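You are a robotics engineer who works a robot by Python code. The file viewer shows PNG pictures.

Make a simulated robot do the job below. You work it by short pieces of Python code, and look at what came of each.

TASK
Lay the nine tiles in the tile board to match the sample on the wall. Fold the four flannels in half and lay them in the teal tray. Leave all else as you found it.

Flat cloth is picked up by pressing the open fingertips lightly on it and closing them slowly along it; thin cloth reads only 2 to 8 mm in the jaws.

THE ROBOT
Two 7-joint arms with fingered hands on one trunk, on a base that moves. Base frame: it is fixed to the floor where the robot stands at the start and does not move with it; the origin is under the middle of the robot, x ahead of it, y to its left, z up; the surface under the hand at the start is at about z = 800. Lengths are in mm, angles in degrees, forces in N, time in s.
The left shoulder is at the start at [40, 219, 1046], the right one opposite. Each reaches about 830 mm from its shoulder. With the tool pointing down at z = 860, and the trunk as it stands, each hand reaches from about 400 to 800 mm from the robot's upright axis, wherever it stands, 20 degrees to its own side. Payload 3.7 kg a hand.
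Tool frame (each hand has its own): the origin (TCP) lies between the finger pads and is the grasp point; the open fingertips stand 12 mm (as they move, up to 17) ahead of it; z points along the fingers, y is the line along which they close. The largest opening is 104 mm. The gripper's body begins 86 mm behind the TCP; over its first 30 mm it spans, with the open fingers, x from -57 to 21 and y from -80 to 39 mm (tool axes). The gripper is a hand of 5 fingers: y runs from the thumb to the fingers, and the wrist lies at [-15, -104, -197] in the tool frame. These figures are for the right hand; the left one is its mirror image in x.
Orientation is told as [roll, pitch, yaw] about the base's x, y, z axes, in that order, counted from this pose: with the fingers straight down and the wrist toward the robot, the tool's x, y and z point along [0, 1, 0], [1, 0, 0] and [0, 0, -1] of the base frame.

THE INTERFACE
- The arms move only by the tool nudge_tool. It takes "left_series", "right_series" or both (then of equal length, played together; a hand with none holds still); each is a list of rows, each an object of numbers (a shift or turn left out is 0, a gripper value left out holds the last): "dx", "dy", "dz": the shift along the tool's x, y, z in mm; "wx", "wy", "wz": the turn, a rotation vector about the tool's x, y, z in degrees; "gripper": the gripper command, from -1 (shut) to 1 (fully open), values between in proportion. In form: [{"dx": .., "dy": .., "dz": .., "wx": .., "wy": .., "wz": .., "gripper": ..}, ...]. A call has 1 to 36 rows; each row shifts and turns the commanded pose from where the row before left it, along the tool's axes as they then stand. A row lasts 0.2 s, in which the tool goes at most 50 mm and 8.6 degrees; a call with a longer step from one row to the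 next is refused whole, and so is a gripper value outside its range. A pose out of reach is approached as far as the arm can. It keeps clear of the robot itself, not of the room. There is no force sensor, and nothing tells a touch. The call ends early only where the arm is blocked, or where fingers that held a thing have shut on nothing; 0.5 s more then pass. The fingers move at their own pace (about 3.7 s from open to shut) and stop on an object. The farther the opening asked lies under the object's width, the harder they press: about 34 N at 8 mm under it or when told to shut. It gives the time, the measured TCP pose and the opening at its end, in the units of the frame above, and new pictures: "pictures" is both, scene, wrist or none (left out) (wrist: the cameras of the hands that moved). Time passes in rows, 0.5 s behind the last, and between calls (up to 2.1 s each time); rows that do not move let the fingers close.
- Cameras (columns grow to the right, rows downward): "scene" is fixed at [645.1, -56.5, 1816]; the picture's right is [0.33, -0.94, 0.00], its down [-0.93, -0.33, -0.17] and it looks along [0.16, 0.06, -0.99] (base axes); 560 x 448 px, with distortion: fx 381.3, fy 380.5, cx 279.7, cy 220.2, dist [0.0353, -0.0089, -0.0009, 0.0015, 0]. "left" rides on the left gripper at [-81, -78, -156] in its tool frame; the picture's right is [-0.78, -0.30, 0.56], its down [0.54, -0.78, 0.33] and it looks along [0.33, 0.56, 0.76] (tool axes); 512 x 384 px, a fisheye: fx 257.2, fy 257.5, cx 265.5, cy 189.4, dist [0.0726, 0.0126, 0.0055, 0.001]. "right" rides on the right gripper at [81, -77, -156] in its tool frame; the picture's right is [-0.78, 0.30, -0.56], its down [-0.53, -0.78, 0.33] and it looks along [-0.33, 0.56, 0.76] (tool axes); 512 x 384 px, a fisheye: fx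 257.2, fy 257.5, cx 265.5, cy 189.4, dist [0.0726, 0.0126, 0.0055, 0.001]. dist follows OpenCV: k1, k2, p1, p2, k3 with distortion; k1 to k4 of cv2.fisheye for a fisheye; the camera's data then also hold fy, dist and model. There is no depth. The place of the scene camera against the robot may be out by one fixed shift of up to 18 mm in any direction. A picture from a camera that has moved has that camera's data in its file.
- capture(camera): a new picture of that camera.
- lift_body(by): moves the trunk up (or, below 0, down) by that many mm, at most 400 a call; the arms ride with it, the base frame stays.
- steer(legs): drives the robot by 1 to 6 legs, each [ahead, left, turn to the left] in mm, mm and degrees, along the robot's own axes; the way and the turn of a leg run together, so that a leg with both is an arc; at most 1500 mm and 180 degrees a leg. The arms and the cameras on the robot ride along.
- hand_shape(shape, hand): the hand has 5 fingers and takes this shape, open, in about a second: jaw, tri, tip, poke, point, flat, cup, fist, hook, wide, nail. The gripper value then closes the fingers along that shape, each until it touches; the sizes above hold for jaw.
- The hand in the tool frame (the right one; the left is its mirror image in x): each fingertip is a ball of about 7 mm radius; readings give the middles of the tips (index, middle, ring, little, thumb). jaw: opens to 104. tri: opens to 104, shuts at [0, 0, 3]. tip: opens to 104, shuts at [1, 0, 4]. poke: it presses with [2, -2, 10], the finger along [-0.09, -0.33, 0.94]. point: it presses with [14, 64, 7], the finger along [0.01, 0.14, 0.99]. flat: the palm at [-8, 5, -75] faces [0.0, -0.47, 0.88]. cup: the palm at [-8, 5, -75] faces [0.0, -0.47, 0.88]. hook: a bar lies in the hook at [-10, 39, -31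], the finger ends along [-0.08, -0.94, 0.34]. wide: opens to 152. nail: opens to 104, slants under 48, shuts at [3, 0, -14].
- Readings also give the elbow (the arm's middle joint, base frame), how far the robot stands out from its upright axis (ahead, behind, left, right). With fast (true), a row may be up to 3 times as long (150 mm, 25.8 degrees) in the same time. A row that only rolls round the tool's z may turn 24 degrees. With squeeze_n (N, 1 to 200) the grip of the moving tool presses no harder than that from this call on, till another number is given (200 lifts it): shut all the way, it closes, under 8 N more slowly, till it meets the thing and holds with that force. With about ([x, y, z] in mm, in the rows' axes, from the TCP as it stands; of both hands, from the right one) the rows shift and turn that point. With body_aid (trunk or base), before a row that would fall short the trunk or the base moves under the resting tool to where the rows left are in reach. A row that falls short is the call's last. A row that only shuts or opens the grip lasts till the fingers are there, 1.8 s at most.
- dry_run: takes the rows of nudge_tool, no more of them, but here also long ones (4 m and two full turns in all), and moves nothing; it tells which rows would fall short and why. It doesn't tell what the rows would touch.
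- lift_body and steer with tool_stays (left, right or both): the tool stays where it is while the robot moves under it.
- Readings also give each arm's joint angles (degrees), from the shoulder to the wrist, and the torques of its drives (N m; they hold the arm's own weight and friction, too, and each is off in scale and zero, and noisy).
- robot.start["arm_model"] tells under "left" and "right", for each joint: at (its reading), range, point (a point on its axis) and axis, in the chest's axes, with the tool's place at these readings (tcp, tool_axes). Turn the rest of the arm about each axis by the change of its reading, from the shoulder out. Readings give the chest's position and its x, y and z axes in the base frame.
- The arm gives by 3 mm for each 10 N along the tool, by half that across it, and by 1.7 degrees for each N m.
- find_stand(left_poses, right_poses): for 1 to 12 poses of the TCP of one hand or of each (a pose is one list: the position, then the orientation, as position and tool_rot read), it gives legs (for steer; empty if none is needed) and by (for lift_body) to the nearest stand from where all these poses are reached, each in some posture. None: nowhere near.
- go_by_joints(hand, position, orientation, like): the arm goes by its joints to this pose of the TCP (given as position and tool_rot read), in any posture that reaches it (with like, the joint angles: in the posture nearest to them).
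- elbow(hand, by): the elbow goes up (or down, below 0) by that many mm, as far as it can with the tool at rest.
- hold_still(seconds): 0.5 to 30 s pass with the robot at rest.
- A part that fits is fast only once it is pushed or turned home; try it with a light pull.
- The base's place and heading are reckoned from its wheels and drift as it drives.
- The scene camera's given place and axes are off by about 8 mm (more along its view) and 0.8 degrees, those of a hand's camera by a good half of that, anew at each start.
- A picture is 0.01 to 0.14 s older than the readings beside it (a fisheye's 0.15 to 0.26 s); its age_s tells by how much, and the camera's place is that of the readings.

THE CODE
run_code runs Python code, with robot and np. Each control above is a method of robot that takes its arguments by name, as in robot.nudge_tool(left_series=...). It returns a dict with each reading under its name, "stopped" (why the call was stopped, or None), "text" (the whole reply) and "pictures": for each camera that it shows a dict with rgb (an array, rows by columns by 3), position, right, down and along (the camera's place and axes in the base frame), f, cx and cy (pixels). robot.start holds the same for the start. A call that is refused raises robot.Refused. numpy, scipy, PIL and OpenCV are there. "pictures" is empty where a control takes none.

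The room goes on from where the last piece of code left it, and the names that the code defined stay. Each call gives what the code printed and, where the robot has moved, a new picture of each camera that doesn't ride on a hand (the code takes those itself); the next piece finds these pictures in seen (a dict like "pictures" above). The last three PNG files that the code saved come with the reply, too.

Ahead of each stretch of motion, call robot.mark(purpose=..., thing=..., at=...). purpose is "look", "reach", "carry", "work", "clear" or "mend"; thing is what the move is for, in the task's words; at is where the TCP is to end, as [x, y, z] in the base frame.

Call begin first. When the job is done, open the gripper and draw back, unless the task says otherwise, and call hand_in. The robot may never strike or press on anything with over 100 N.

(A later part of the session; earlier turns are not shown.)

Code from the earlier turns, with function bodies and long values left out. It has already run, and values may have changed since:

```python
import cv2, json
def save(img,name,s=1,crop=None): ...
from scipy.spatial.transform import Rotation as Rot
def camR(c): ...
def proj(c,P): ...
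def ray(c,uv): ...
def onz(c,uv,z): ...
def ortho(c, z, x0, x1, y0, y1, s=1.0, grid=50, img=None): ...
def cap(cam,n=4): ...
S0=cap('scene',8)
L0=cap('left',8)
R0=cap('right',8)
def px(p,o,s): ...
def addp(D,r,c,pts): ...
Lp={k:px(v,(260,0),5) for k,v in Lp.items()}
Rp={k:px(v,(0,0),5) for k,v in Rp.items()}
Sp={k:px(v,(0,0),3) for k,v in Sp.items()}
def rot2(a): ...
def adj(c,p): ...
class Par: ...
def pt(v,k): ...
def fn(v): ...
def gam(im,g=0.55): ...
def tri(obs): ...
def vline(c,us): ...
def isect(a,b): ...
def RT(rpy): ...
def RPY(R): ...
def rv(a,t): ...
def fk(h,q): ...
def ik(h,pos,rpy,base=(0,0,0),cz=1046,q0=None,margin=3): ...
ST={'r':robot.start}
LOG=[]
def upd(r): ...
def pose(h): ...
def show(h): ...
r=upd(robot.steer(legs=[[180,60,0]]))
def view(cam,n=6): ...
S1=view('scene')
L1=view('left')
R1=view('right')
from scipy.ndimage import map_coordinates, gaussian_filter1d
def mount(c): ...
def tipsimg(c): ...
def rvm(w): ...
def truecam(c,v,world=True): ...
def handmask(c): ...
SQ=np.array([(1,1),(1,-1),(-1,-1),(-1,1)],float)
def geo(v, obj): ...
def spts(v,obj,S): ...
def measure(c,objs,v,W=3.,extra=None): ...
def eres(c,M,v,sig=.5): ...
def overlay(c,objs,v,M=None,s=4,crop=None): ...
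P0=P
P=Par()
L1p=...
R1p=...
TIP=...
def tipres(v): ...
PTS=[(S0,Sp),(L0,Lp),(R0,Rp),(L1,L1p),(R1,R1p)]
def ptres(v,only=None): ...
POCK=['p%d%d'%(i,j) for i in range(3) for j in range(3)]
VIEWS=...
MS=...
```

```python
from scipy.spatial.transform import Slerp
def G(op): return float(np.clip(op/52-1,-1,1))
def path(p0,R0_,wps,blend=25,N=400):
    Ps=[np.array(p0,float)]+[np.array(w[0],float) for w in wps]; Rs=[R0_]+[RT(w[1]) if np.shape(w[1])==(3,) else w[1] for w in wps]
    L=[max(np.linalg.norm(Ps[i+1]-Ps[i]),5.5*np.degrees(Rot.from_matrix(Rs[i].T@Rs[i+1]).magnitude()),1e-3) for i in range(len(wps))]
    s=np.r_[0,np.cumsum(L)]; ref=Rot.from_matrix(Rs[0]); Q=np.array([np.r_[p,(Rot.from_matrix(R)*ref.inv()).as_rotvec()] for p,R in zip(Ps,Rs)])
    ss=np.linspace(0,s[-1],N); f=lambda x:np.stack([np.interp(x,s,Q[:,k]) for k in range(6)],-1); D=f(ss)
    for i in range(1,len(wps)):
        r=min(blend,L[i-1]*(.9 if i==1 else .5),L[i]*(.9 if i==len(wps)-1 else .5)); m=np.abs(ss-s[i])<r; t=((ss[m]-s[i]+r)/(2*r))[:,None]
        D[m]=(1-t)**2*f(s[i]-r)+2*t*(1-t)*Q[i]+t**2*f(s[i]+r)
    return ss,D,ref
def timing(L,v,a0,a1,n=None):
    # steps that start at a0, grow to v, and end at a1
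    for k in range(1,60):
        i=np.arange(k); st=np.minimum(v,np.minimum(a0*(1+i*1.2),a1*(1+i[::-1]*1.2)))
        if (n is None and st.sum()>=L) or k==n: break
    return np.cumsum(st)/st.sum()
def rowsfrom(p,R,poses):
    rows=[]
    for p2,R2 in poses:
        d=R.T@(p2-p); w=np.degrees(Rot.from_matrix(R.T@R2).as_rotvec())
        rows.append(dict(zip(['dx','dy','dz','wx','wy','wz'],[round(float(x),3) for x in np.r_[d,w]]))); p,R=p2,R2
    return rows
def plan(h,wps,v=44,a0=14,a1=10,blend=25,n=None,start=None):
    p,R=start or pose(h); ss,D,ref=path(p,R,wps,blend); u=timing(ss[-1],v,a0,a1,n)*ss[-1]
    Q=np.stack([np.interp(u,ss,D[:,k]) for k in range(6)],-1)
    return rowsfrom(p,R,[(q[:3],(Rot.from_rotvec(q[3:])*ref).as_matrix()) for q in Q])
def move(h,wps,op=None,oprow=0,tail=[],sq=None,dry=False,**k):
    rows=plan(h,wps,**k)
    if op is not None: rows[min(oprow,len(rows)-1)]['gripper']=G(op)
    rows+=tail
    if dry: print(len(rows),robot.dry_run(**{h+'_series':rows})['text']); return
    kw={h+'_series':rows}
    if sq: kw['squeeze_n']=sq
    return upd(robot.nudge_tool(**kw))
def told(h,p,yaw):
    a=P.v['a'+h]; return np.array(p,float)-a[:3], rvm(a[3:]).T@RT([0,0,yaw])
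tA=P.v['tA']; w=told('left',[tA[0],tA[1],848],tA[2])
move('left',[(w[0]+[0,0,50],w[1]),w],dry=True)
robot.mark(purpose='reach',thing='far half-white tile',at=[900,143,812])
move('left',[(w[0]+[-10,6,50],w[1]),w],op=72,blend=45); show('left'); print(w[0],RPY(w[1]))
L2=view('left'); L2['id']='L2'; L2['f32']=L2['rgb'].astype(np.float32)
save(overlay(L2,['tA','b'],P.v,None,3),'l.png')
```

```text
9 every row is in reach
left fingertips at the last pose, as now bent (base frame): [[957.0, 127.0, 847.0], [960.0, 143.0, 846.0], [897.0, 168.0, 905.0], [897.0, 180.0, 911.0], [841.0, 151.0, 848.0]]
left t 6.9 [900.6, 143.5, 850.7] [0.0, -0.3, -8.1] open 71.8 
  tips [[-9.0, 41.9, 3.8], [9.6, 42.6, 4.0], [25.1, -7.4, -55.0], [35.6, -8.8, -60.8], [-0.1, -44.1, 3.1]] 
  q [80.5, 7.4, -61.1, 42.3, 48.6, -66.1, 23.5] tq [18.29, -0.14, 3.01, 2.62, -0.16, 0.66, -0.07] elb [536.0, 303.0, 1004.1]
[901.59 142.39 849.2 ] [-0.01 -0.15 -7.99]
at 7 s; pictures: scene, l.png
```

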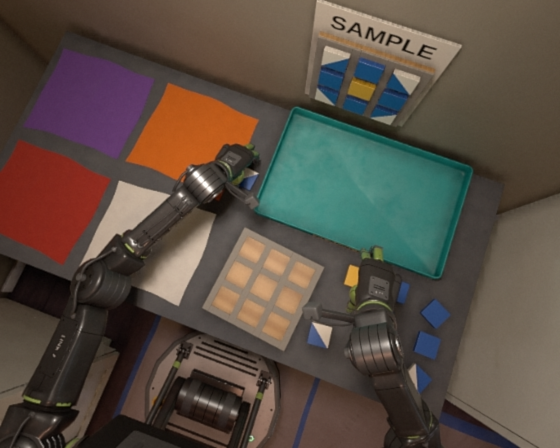

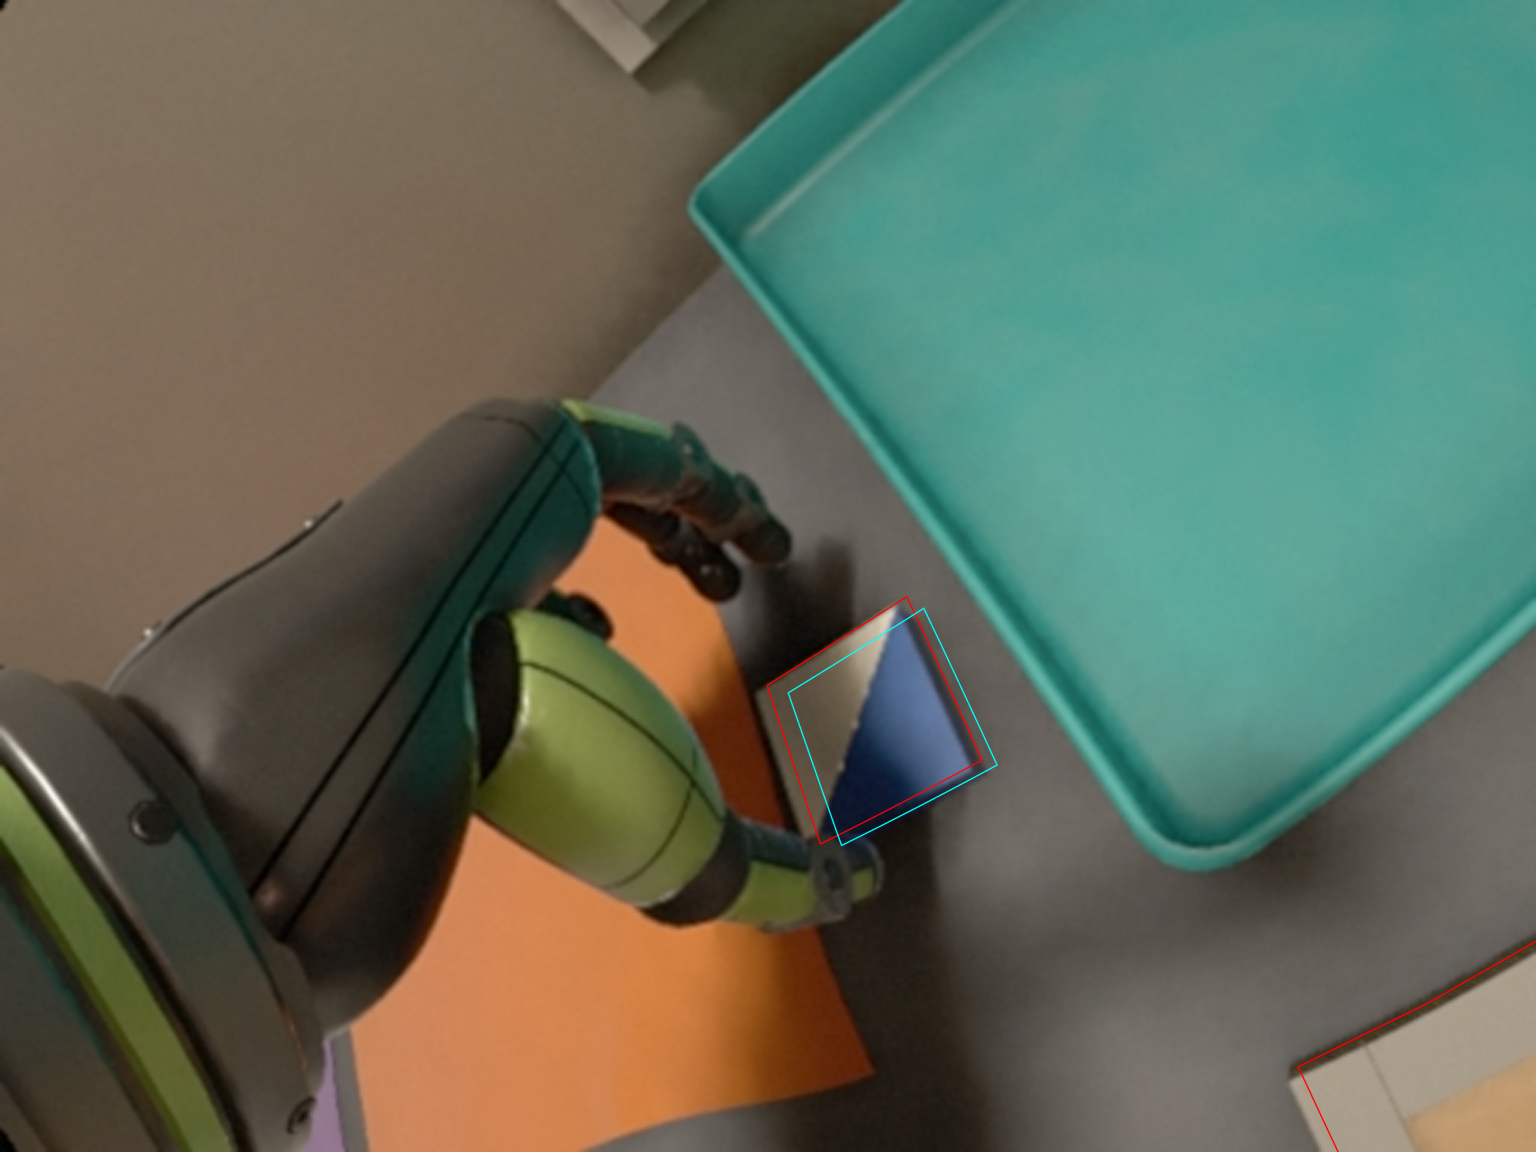

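```python
NV=[10]
def newview(h,n=6):
    c=view(h,n); NV[0]+=1; c['id']=h[0].upper()+str(NV[0]); c['f32']=c['rgb'].astype(np.float32); return c
def fitview(c,objs,init=None,pts=None,Ws=(6,4,2.5,2),sig=(2.5,.3),also=[]):
    k='e'+c['id']; P.add(k,np.zeros(6) if init is None else init,[sig[0]]*3+[sig[1]]*3,np.zeros(6))
    if pts: P.solve(lambda v:(proj(truecam(c,v),[pt(v,q) for q in pts])-np.array(list(pts.values()))).ravel()/.7,[k]); Ws=Ws[2:]
    for W in Ws:
        M=measure(c,objs,P.v,W); P.solve(lambda v:eres(c,M,v,.5),[k]+also,loss='soft_l1',fs=1)
    print('fit',c['id'],P.v[k],P.sd[k],'rms',np.std(eres(c,M,P.v,1)).round(2),'n',len(eres(c,M,P.v,1))); return M
def tool(c,v=None):
    v=v or P.v; e=v['e'+c['id']]+v['a'+c['cam']]; return c['tp']+e[:3], rvm(e[3:])@c['tR']
L2p={k:px(v,(0,0),3) for k,v in {'bFL':(1289,1079),'fONR':(873,1074),'tAFL':(756,691),'tAFR':(897,604),'tANR':(972,768)}.items()}
M=fitview(L2,['tA','b','p00'],pts=L2p)
VIEWS.append((L2,['tA','b','p00']));PTS.append((L2,L2p));MS.append(M)
def BA(keys=None):
    P.solve(lambda v:np.concatenate([eres(c,M,v,.6) for (c,o),M in zip(VIEWS,MS)]+[ptres(v,'f'),tipres(v)]),keys,loss='soft_l1',fs=1.5)
    print([float(np.std(eres(c,M,P.v,1)).round(2)) for (c,o),M in zip(VIEWS,MS)],tipres(P.v))
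BA()
for k in ['mleft','aleft','mright','aright','zt','b','bd','td','pd','tA','eL2']: print(k,P.v[k],P.sd[k])
p,R=tool(L2);print(p,RPY(R),'tile bottom centre in tool',R.T@(np.r_[P.v['tA'][:2],P.v['zt']]-p))
im=overlay(L2,['tA','b'],P.v,M,8)
cc=truecam(L2,P.v,False)
for t in L2['tips'][[0,1,4]]:
    X=L2['tp']+L2['tR']@t;u=proj(cc,X);cv2.circle(im,tuple(((u+.5)*8-.5).round().astype(int)),int(8*7/np.linalg.norm(X-cc['position'])*257),(255,0,255),1)
save(im,'l.png',1,(1600,1100,2800,2550))
```

```text
fit L2 [ 1.84 -3.07 -2.4  -0.3   0.68 -0.14] [0.35 0.29 0.39 0.37 0.36 0.21] rms 0.19 n 72
[0.21, 0.27, 0.24, 0.32, 0.3, 0.06, 0.19] [-0.09  0.15  0.14 -0.02 -0.09 -0.4  -0.61  0.14 -0.71  0.23  1.88 -0.3 ]
mleft [ 3.81  1.96  6.28 -0.51  0.5   0.1 ] [1.06 1.23 1.47 0.31 0.28 0.26]
aleft [-1.94 -0.11 -1.41  0.03  0.19 -0.01] [2.01 1.71 1.89 0.27 0.28 0.25]
mright [-0.47  1.19  9.56  0.09 -0.03  0.09] [1.09 1.17 1.44 0.3  0.28 0.29]
aright [ 0.93 -0.69  2.37  0.02 -0.3  -0.25] [1.59 1.48 2.04 0.26 0.3  0.29]
zt [797.54] [2.79]
b [640.58  -3.83  -7.19] [1.67 1.5  0.22]
bd [ 71.46  54.03 231.54  14.95] [0.37 0.29 1.21 0.48]
td [52.55 11.72] [0.31 0.37]
pd [2.61] [0.64]
tA [898.33 142.19  -7.89] [2.48 1.86 0.4 ]
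eL2 [ 0.56 -2.87 -1.45 -0.29  0.23 -0.05] [1.13 1.04 1.19 0.31 0.29 0.21]
[899.22 140.53 847.85] [-0.31  0.09 -8.15] tile bottom centre in tool [ 1.79 -1.05 50.3 ]
at 7 s; pictures: l.png
```

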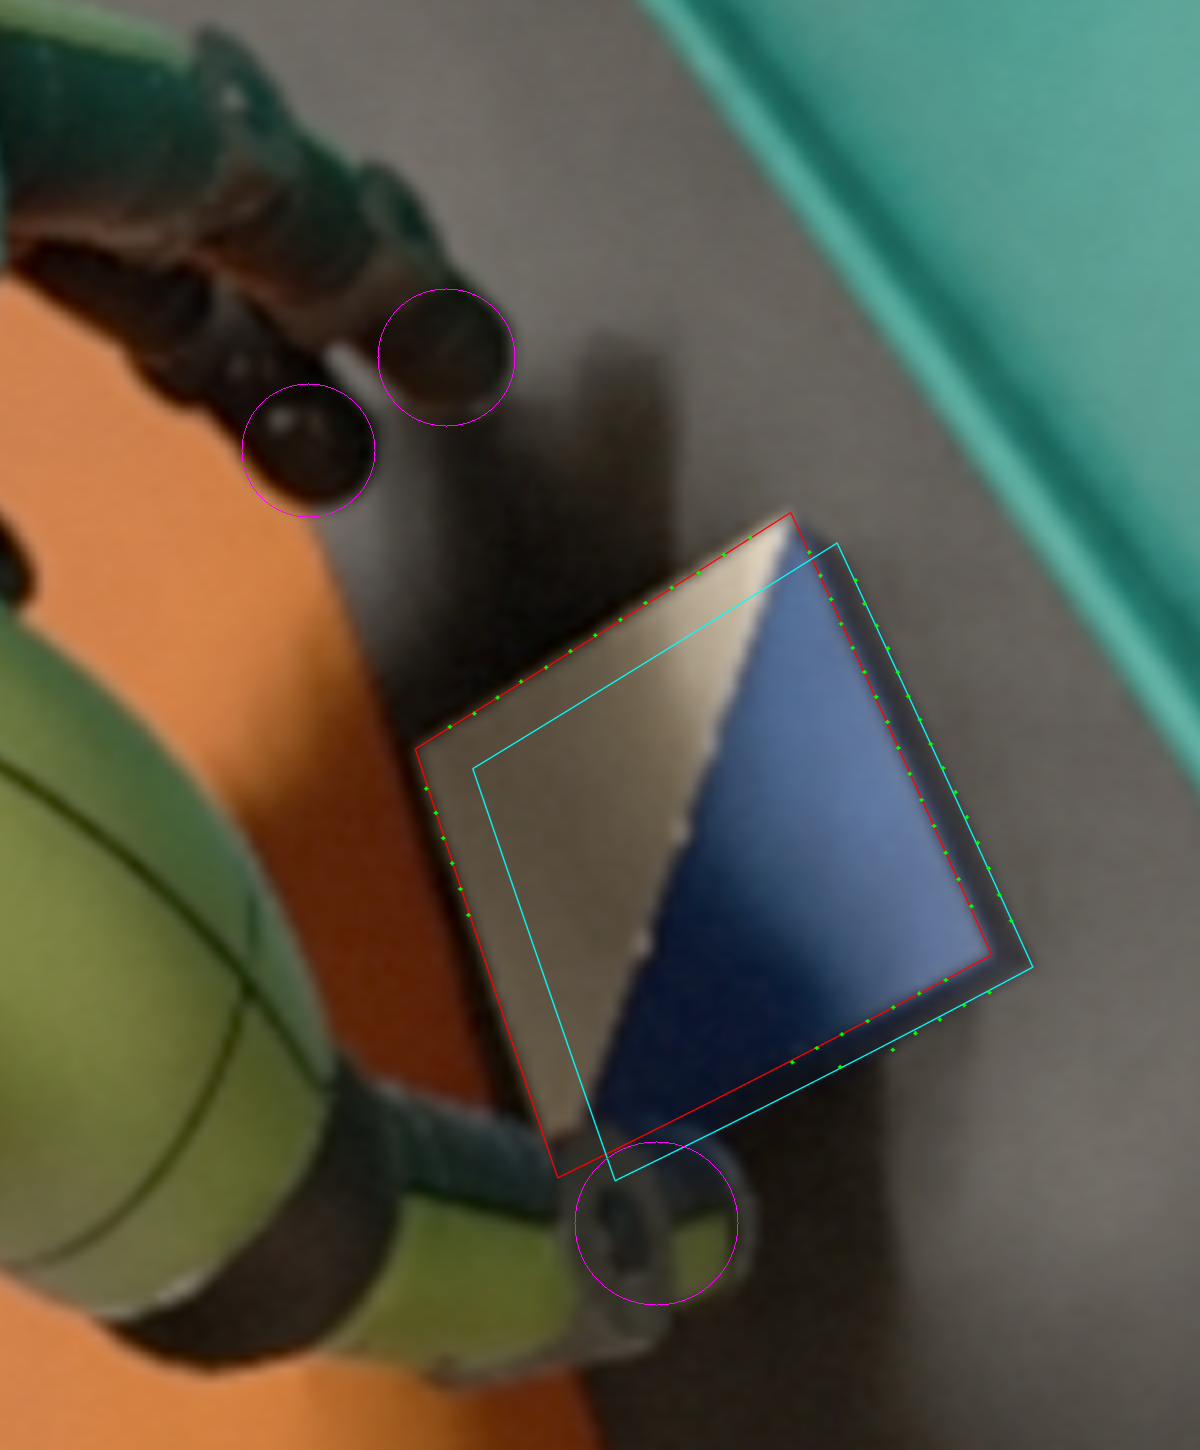

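```python
def rel(c,p,R):
    # told pose that puts the true tool at (p,R), by the errors found in view c
    tp,tR=tool(c); Re=c['tR']@tR.T; return c['tp']+Re@(np.array(p,float)-tp), Re@R
tA=P.v['tA']; w=rel(L2,[tA[0],tA[1],P.v['zt'][0]+12.6],RT([0,0,tA[2]]))
print(w[0],RPY(w[1]))
r=move('left',[w],op=64,oprow=1,v=16,a0=10,a1=4,tail=[{'gripper':-1}],sq=10); show('left')
L3=newview('left'); M=fitview(L3,['tA','b','p00'],init=P.v['eL2'],Ws=(4,3,2))
p,R=tool(L3);print(p,RPY(R),'tile bottom centre in tool',R.T@(np.r_[P.v['tA'][:2],P.v['zt']]-p))
save(overlay(L3,['tA','b'],P.v,M,6,(180,130,512,384)),'l.png')
```

```text
[899.98 145.33 813.  ] [ 0.31 -0.39 -7.84]
left t 9.9 [900.6, 144.2, 813.6] [0.4, -0.1, -7.6] open 46.5 
  tips [[-9.1, 30.3, 3.7], [8.9, 30.1, 4.3], [25.2, -6.7, -59.6], [36.4, -7.2, -67.4], [0.0, -32.8, 3.3]] 
  q [78.1, 7.4, -64.4, 41.2, 48.8, -62.0, 25.0] tq [16.72, 0.48, 2.81, 2.1, -0.07, 0.16, -0.08] elb [534.0, 301.8, 989.9]
fit L11 [-0.99 -0.72 -0.98  0.06  0.   -0.17] [0.26 0.17 0.47 0.27 0.26 0.23] rms 0.1 n 45
[897.68 143.37 811.21] [ 0.47  0.11 -7.78] tile bottom centre in tool [-1.19  0.83 13.66]
at 10 s; pictures: scene, l.png
```

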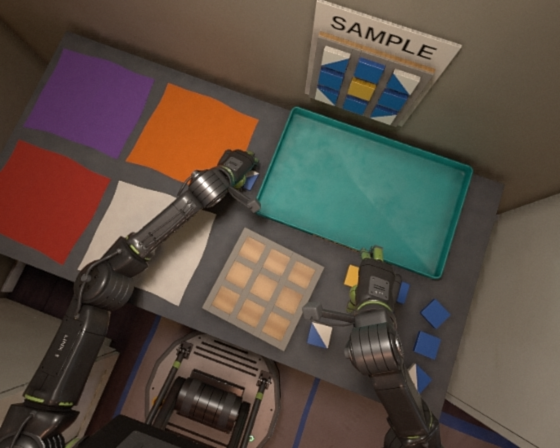

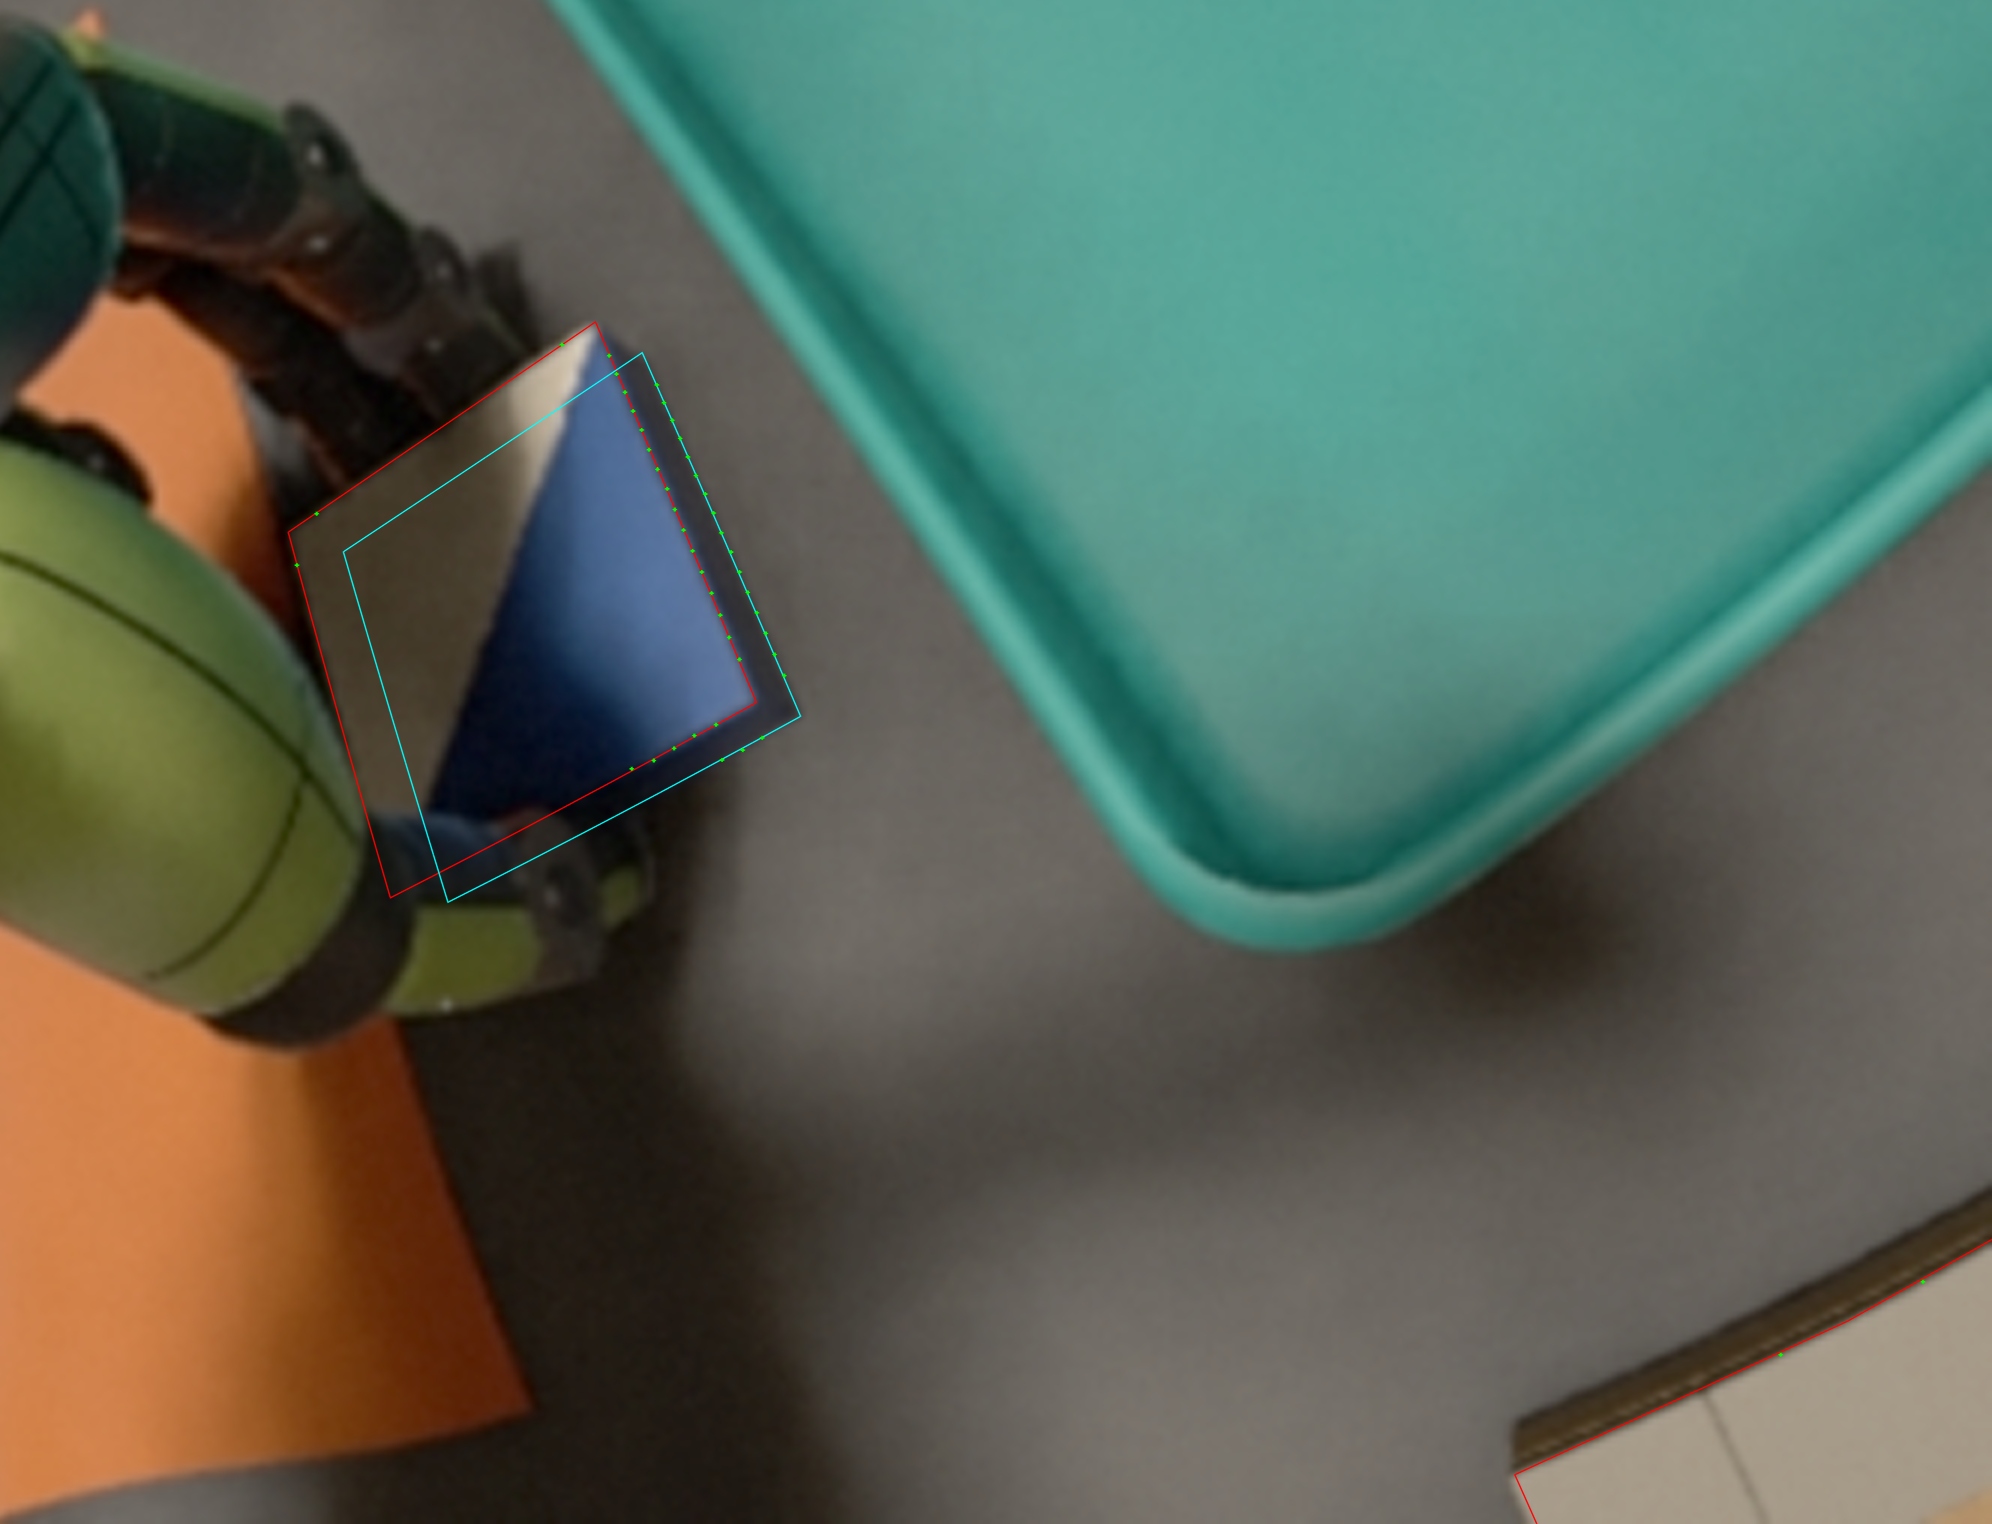

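```python
def circles(c,im,s,idx=(0,1,4)):
    cc=truecam(c,P.v,False)
    for t in c['tips'][list(idx)]:
        X=c['tp']+c['tR']@t;u=proj(cc,X);cv2.circle(im,tuple(((u+.5)*s-.5).round().astype(int)),int(s*7/np.linalg.norm(X-cc['position'])*257),(255,0,255),1)
    return im
c=cap('left',16)
im=cv2.resize(gam(c['rgb'],.4),None,fx=10,fy=10,interpolation=cv2.INTER_CUBIC)
save(circles(L3,im,10),'l.png',1,(2000,1500,3250,3050))
```

```text
at 10 s; pictures: l.png
```

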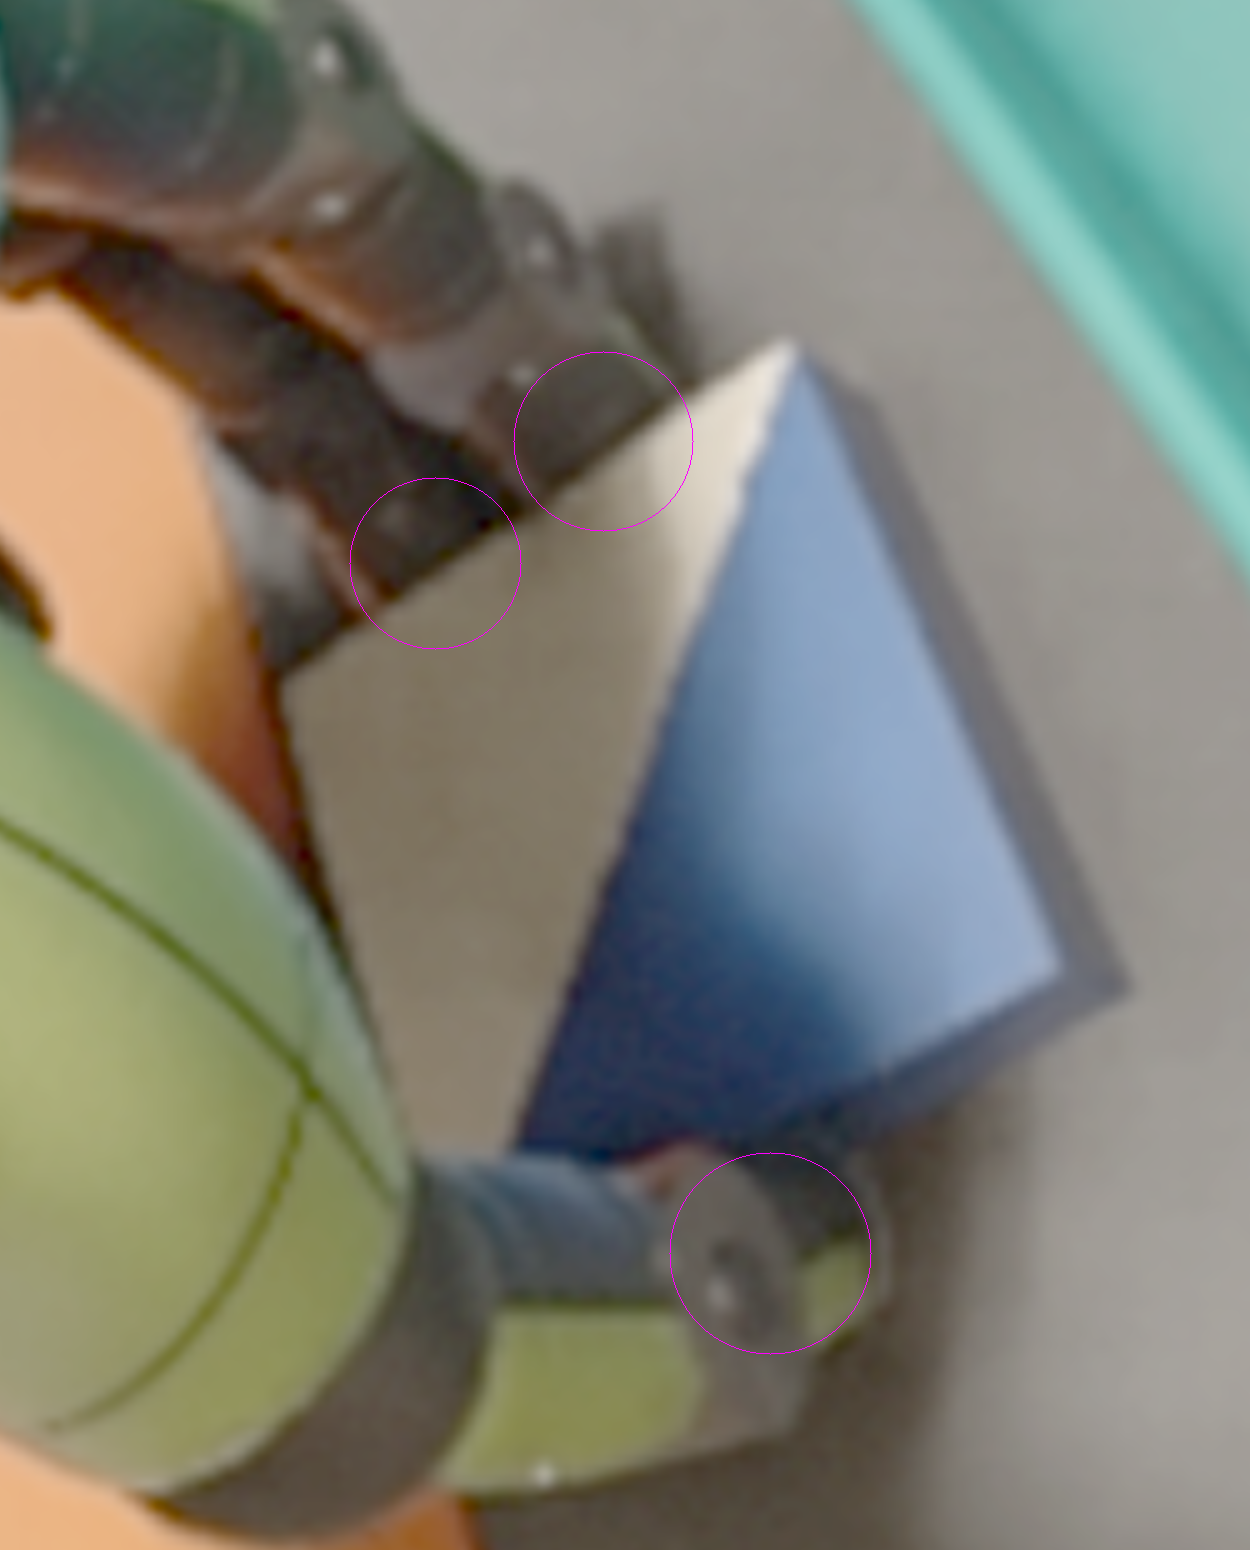

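```python
def pocket(i,j): v=P.v; return np.r_[v['b'][:2]+rot2(v['b'][2])@(np.array([1-i,1-j])*v['bd'][0]),v['zt'][0]+v['bd'][3]]
HELD={}
def setheld(c,t):
    p,R=tool(c); HELD[c['cam']]=(R.T@(np.r_[P.v[t][:2],P.v['zt']]-p), R.T@rvm([0,0,P.v[t][2]]))
def toolfor(h,X,yaw):
    a,B=HELD[h]; R=rvm([0,0,yaw])@B.T; return np.array(X,float)-R@a,R
setheld(L3,'tA')
robot.mark(purpose='carry',thing='half-white tile to the far left pocket',at=[720,58,826])
p,R=pose('left'); w=rel(L3,*toolfor('left',pocket(0,0)+[0,0,10],P.v['b'][2]))
move('left',[(p+[0,0,55],R),([800,125,p[2]+62],R),(w[0]+[0,0,22],w[1]),w],blend=30,a0=7,a1=8,v=38); show('left'); print(w[0],RPY(w[1]))
L4=newview('left',10)
save(overlay(L4,['b']+POCK,P.v,None,4),'l.png')
```

```text
left t 12.5 [721.5, 61.1, 836.7] [0.5, -0.3, -7.0] open 45.5 
  tips [[-8.7, 28.6, 3.5], [9.4, 29.2, 3.6], [24.8, -4.8, -65.0], [37.0, -6.2, -70.4], [0.0, -32.8, 3.3]] 
  q [71.6, 16.7, -68.6, 96.0, 39.4, -90.2, 61.0] tq [15.14, 0.03, 5.32, 1.63, -0.64, 0.36, -0.01] elb [517.0, 353.0, 955.0]
[722.86  59.61 838.08] [ 0.4 -0.1 -6.9]
at 12 s; pictures: scene
```

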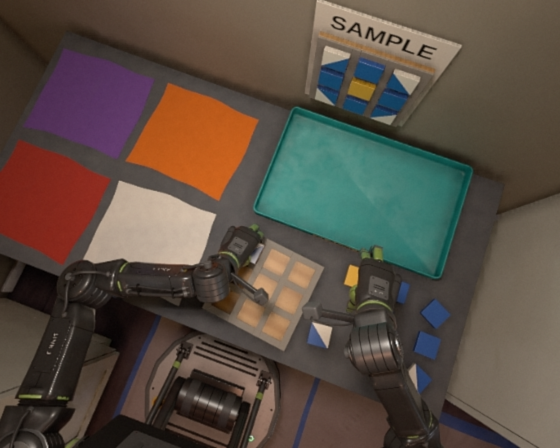

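```python
_handmask0=handmask
def handmask(c,fing=True):
    m=np.zeros(c['rgb'].shape[:2],np.uint8)
    if c['cam']=='scene': return m
    poly=np.array([(815,325),(950,325),(1280,570),(1280,960),(1055,960),(925,760),(925,700),(760,790),(700,700),(730,590),(800,530),(800,490),(840,485),(812,430)])/2.5
    tb=np.array([800,680])/2.5; fb=np.array([850,385])/2.5
    if c['cam']=='left': poly[:,0]=528-poly[:,0]; tb[0]=528-tb[0]; fb[0]=528-fb[0]
    cv2.fillPoly(m,[poly.round().astype(np.int32)],1)
    cc=truecam(c,P.v,False); U=proj(cc,c['tp']+c['tips']@c['tR'].T)
    I=lambda u:tuple(int(round(x)) for x in u)
    k=proj(cc,c['tp']+c['tR']@(c['tips'][4]*[1,.6,0]+[0,-26,-38])); cv2.line(m,I(tb),I(k),1,40); cv2.line(m,I(k),I(U[4]),1,25)
    if fing:
      for i in (0,1):
        cv2.line(m,I(fb),I(U[i]),1,22)
        k=proj(cc,c['tp']+c['tR']@(c['tips'][i]*[1,.55,0]+[0,30,-35])); cv2.line(m,I(fb),I(k),1,34); cv2.line(m,I(U[i]),I(k),1,22)
    return m
import inspect
def measure(c,objs,v,W=3.,extra=None):
    cc=truecam(c,v); mask=handmask(c); H,Wd=mask.shape; out=[]
    hulls={}
    for o in objs:
        if o[0] in 'qh':
            C,dz=geo(v,o); m=np.zeros_like(mask); cv2.fillConvexPoly(m,cv2.convexHull(proj(cc,np.r_[C,C+dz]).round().astype(np.int32)),1); hulls[o]=cv2.dilate(m,np.ones((3,3),np.uint8))
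    ss=np.arange(-W-2,W+2.01,.25); near=np.abs(ss)<=2.5
    for o in objs:
        mk=mask.copy() if o[0]!='h' else handmask(c,False)
        for o2,m in hulls.items():
            if o2!=o and (o2[0]=='h' or o[0] in 'pb'): mk|=m
        C,dz=geo(v,o); cen=C.mean(0); S=[];U=[];N=[];Wt=[]
        for i in range(4):
            A,B=C[i],C[(i+1)%4]; mid=(A+B)/2; nrm=(mid-cen)/np.linalg.norm(mid-cen)
            facing=np.dot(cc['position']-mid,nrm)*(-1 if o[0]=='p' else 1)
            ln=np.linalg.norm(proj(cc,A)-proj(cc,B))
            for t in np.linspace(.07,.93,int(np.clip(ln/3.5,4,40 if o=='b' else 20))):
                X=A*(1-t)+B*t; u=proj(cc,X); tg=proj(cc,X+(B-A)*.01)-u; n=np.array([-tg[1],tg[0]])/np.linalg.norm(tg)
                w=np.dot(proj(cc,X+dz)-u,n)
                if w<0: n=-n;w=-w
                if facing<=0: L=[(0,'s',1)]
                elif w>(2.8 if o[0]!='p' else 3.5): L=[(0,'s',1)]+([(1,'s',.6)] if o[0] not in 'bq' else [])
                elif o[0]=='p' and w>.7: L=[(.5,'d',.7)]
                elif w<.6: L=[(0,'s',.6)]
                else: L=[]
                for lev,ty,wt in L:
                    u=proj(cc,X+lev*dz); pts=u+ss[:,None]*n
                    if pts.min()<3 or pts[:,0].max()>Wd-4 or pts[:,1].max()>H-4: continue
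                    if mk[pts[near,1].round().astype(int),pts[near,0].round().astype(int)].any(): continue
                    tt=np.array([-n[1],n[0]]); pr=0
                    for k in (-1,0,1):
                        q=(pts+k*tt).astype(np.float32); pr=pr+cv2.remap(c['f32'],q[None,:,0],q[None,:,1],cv2.INTER_CUBIC)[0]/3
                    pr=gaussian_filter1d(pr,1.6,axis=0)
                    g=np.linalg.norm(np.gradient(pr,axis=0),axis=1)*4 if ty=='s' else -pr.sum(1)
                    Wl=W if (facing<=0 or ty=='d' or w<.6) else min(W,w*.5)
                    idx=np.where(np.abs(ss)<=Wl)[0]; j=idx[np.argmax(g[idx])]
                    if j in (idx[0],idx[-1]) or (ty=='s' and g[j]<3.5): continue
                    d=ss[j]+.25*.5*(g[j-1]-g[j+1])/(g[j-1]-2*g[j]+g[j+1]-1e-9)
                    S.append((i,t,lev));U.append(u+d*n);N.append(n);Wt.append(wt)
        if S: out.append((o,np.array(S),np.array(U),np.array(N),np.array(Wt)))
    return out
def heldinit(c):
    p,R=tool(c); a,B=HELD[c['cam']]; P.add('h',np.r_[p+R@a,Rot.from_matrix(R@B).as_euler('xyz',degrees=True)],[2,2,1.5,1.5,1.5,3])
def fithover(c,objs,init=None,Ws=(7,5,3,2)):
    k='e'+c['id']; P.add(k,np.zeros(6) if init is None else init,[2.5]*3+[.35]*3,np.zeros(6))
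    for W in Ws:
        heldinit(c); M=[m for m in measure(c,objs+['h'],P.v,W) if m[0]!='h']; P.solve(lambda v:eres(c,M,v,.5),[k],loss='soft_l1',fs=1)
    heldinit(c)
    for W in (4,3,2,2):
        Mh=measure(c,['h'],P.v,W); P.solve(lambda v:eres(c,Mh,v,.4),['h'],loss='soft_l1',fs=1)
    p,R=tool(c); t=P.v['h']; a=R.T@(t[:3]-p)
    print('view err',P.v[k],'rms',np.std(eres(c,M,P.v,1)).round(2),len(eres(c,M,P.v,1)),'| tile',t,P.sd['h'],'rms',np.std(eres(c,Mh,P.v,1)).round(2),len(eres(c,Mh,P.v,1)),'| in tool',a,'was',HELD[c['cam']][0])
    return M+Mh
M=fithover(L4,['b']+POCK); print(pocket(0,0),P.v['b'])
save(overlay(L4,['b','h']+POCK,P.v,M,5,(190,100,512,384)),'l.png')
```

```text
view err [-2.39 -0.22  4.03 -0.28  0.24 -0.01] rms 0.38 443 | tile [716.43  59.56 825.76  -0.53   0.71  -7.65] [0.45 0.25 0.71 0.43 0.57 0.25] rms 0.24 71 | in tool [-1.34 -0.58 13.56] was [-1.19  0.83 13.66]
[720.42  58.11 812.49] [640.58  -3.83  -7.19]
at 12 s; pictures: l.png
```

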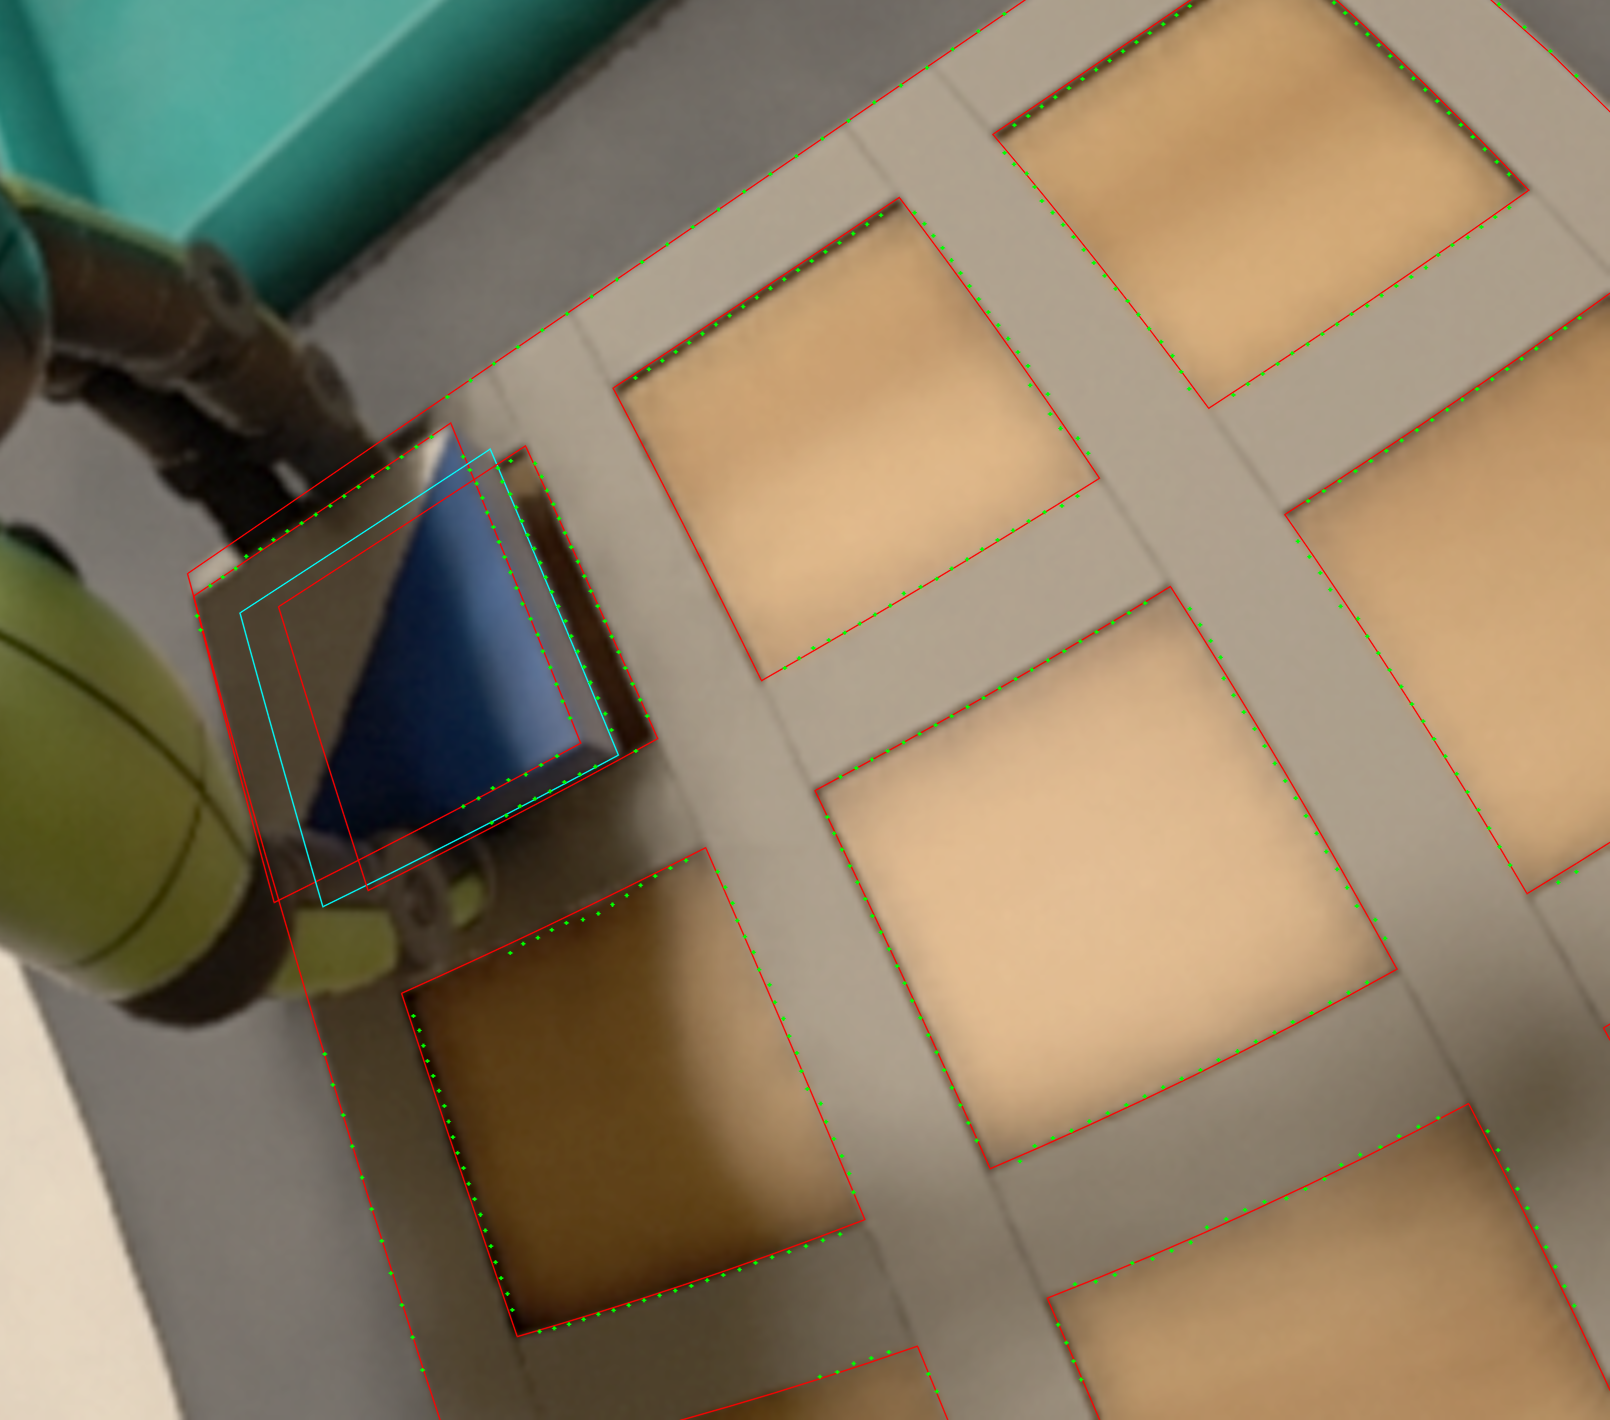

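```python
VIEWS.append((L4,['b']+POCK)); MS.append([m for m in M if m[0]!='h'])
VIEWS.append((L3,['b'])); MS.append(measure(L3,['b'],P.v,2)); PTS.append((L3,{'fONR':px((533,1411),(180,130),6)}))
P.add('fleft',0,.3);P.add('fright',0,.3)
_tc0=truecam
def truecam(c,v,world=True):
    d=_tc0(c,v,world)
    if c['cam']!='scene': k=1+v['f'+c['cam']][0]/100; d['f']=c['f']*k; d['fy']=c['fy']*k
    return d
hk=P.v.pop('h');P.pr.pop('h')
BA()
for k in ['mleft','aleft','mright','aright','fleft','fright','zt','b','bd','td','pd','tA','eL2','e'+L3['id'],'e'+L4['id']]: print(k,P.v[k],P.sd[k])
M=fithover(L4,['b']+POCK,P.v['e'+L4['id']],Ws=(2,2)); print(pocket(0,0),P.v['b'])
```

```text
[0.22, 0.27, 0.24, 0.32, 0.31, 0.06, 0.19, 0.35, 0.07] [-0.06  0.17  0.14 -0.01 -0.15 -0.47 -0.6   0.12 -0.7   0.23  1.81 -0.22]
mleft [ 3.69  2.    5.47 -0.48  0.54  0.05] [1.06 1.21 1.56 0.31 0.28 0.26]
aleft [-2.51 -0.07 -1.18  0.03  0.2   0.01] [2.13 1.63 1.82 0.27 0.28 0.25]
mright [-0.5   1.25  9.98  0.1  -0.02  0.07] [1.09 1.16 1.49 0.3  0.28 0.29]
aright [ 1.2  -0.64  2.08  0.02 -0.3  -0.24] [1.67 1.46 1.96 0.26 0.3  0.29]
fleft [0.37] [0.25]
fright [-0.15] [0.23]
zt [797.21] [2.56]
b [640.68  -3.83  -7.15] [1.77 1.48 0.22]
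bd [ 71.42  54.17 231.59  15.07] [0.32 0.25 1.04 0.48]
td [52.58 11.72] [0.27 0.37]
pd [2.51] [0.39]
tA [898.41 142.48  -7.84] [2.44 1.8  0.4 ]
eL2 [ 1.16 -2.6  -1.95 -0.25  0.21 -0.02] [1.02 0.96 1.12 0.3  0.28 0.2 ]
eL11 [-0.29 -0.79 -0.77 -0.01 -0.01  0.03] [1.04 1.54 1.99 0.3  0.3  0.24]
eL12 [-1.69 -0.18  3.53 -0.23  0.19 -0.03] [0.94 0.88 1.06 0.15 0.18 0.12]
view err [-1.77 -0.14  3.53 -0.25  0.18 -0.  ] rms 0.34 438 | tile [716.5   59.68 825.45  -0.56   0.59  -7.63] [0.45 0.25 0.71 0.43 0.56 0.25] rms 0.23 71 | in tool [-1.35 -0.57 13.6 ] was [-1.19  0.83 13.66]
[720.44  58.15 812.27] [640.68  -3.83  -7.15]
at 12 s; pictures: none, as the robot has not moved
```

```python
def updheld(c):
    p,R=tool(c); t=P.v['h']; HELD[c['cam']]=(R.T@(t[:3]-p),R.T@Rot.from_euler('xyz',t[3:],degrees=True).as_matrix())
def toolyaw(c,X,yaw):
    # shift and yaw only, so that the held tile's bottom centre goes to X
    p,R=tool(c); t=P.v['h']; Rz=rvm([0,0,(yaw-t[5]+45)%90-45]); return rel(c,np.array(X)+Rz@(p-t[:3]),Rz@R)
def report(i,j):
    d=P.v['h'][:3]-pocket(i,j); print('tile - pocket (board axes)',rot2(-P.v['b'][2])@d[:2],'over rim',round(d[2],2),'yaw',round((P.v['h'][5]-P.v['b'][2]+45)%90-45,2),'tilt',P.v['h'][3:5])
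updheld(L4)
w=toolyaw(L4,pocket(0,0)+[0,0,2.5],P.v['b'][2])
move('left',[w],v=5,a0=5,a1=2); show('left'); print(w[0],RPY(w[1]))
L5=newview('left',10); M=fithover(L5,['b']+POCK,P.v['e'+L4['id']],Ws=(4,3,2)); report(0,0)
save(overlay(L5,['b','h']+POCK,P.v,M,8,(200,150,380,310)),'l.png')
```

```text
left t 13.5 [725.1, 59.4, 829.1] [0.4, -0.4, -6.6] open 45.3 
  tips [[-9.6, 28.2, 4.1], [9.4, 29.2, 3.6], [24.8, -4.8, -65.0], [37.0, -6.2, -70.4], [0.0, -33.9, 3.1]] 
  q [71.0, 16.3, -69.1, 94.7, 38.4, -89.2, 61.2] tq [13.09, -0.73, 4.29, 0.7, -0.45, 0.37, -0.04] elb [517.1, 350.0, 951.8]
[725.5   59.62 826.05] [ 0.5  -0.3  -6.53]
view err [-2.25 -0.67 -0.33 -0.18  0.25 -0.08] rms 0.33 426 | tile [719.03  56.88 814.62  -1.32   0.62  -7.4 ] [0.61 0.31 0.97 0.6  0.69 0.32] rms 0.41 71 | in tool [-1.97 -1.1  12.96] was [-1.35 -0.57 13.6 ]
tile - pocket (board axes) [-1.24 -1.44] over rim 2.35 yaw -0.25 tilt [-1.32  0.62]
at 13 s; pictures: scene, l.png
```

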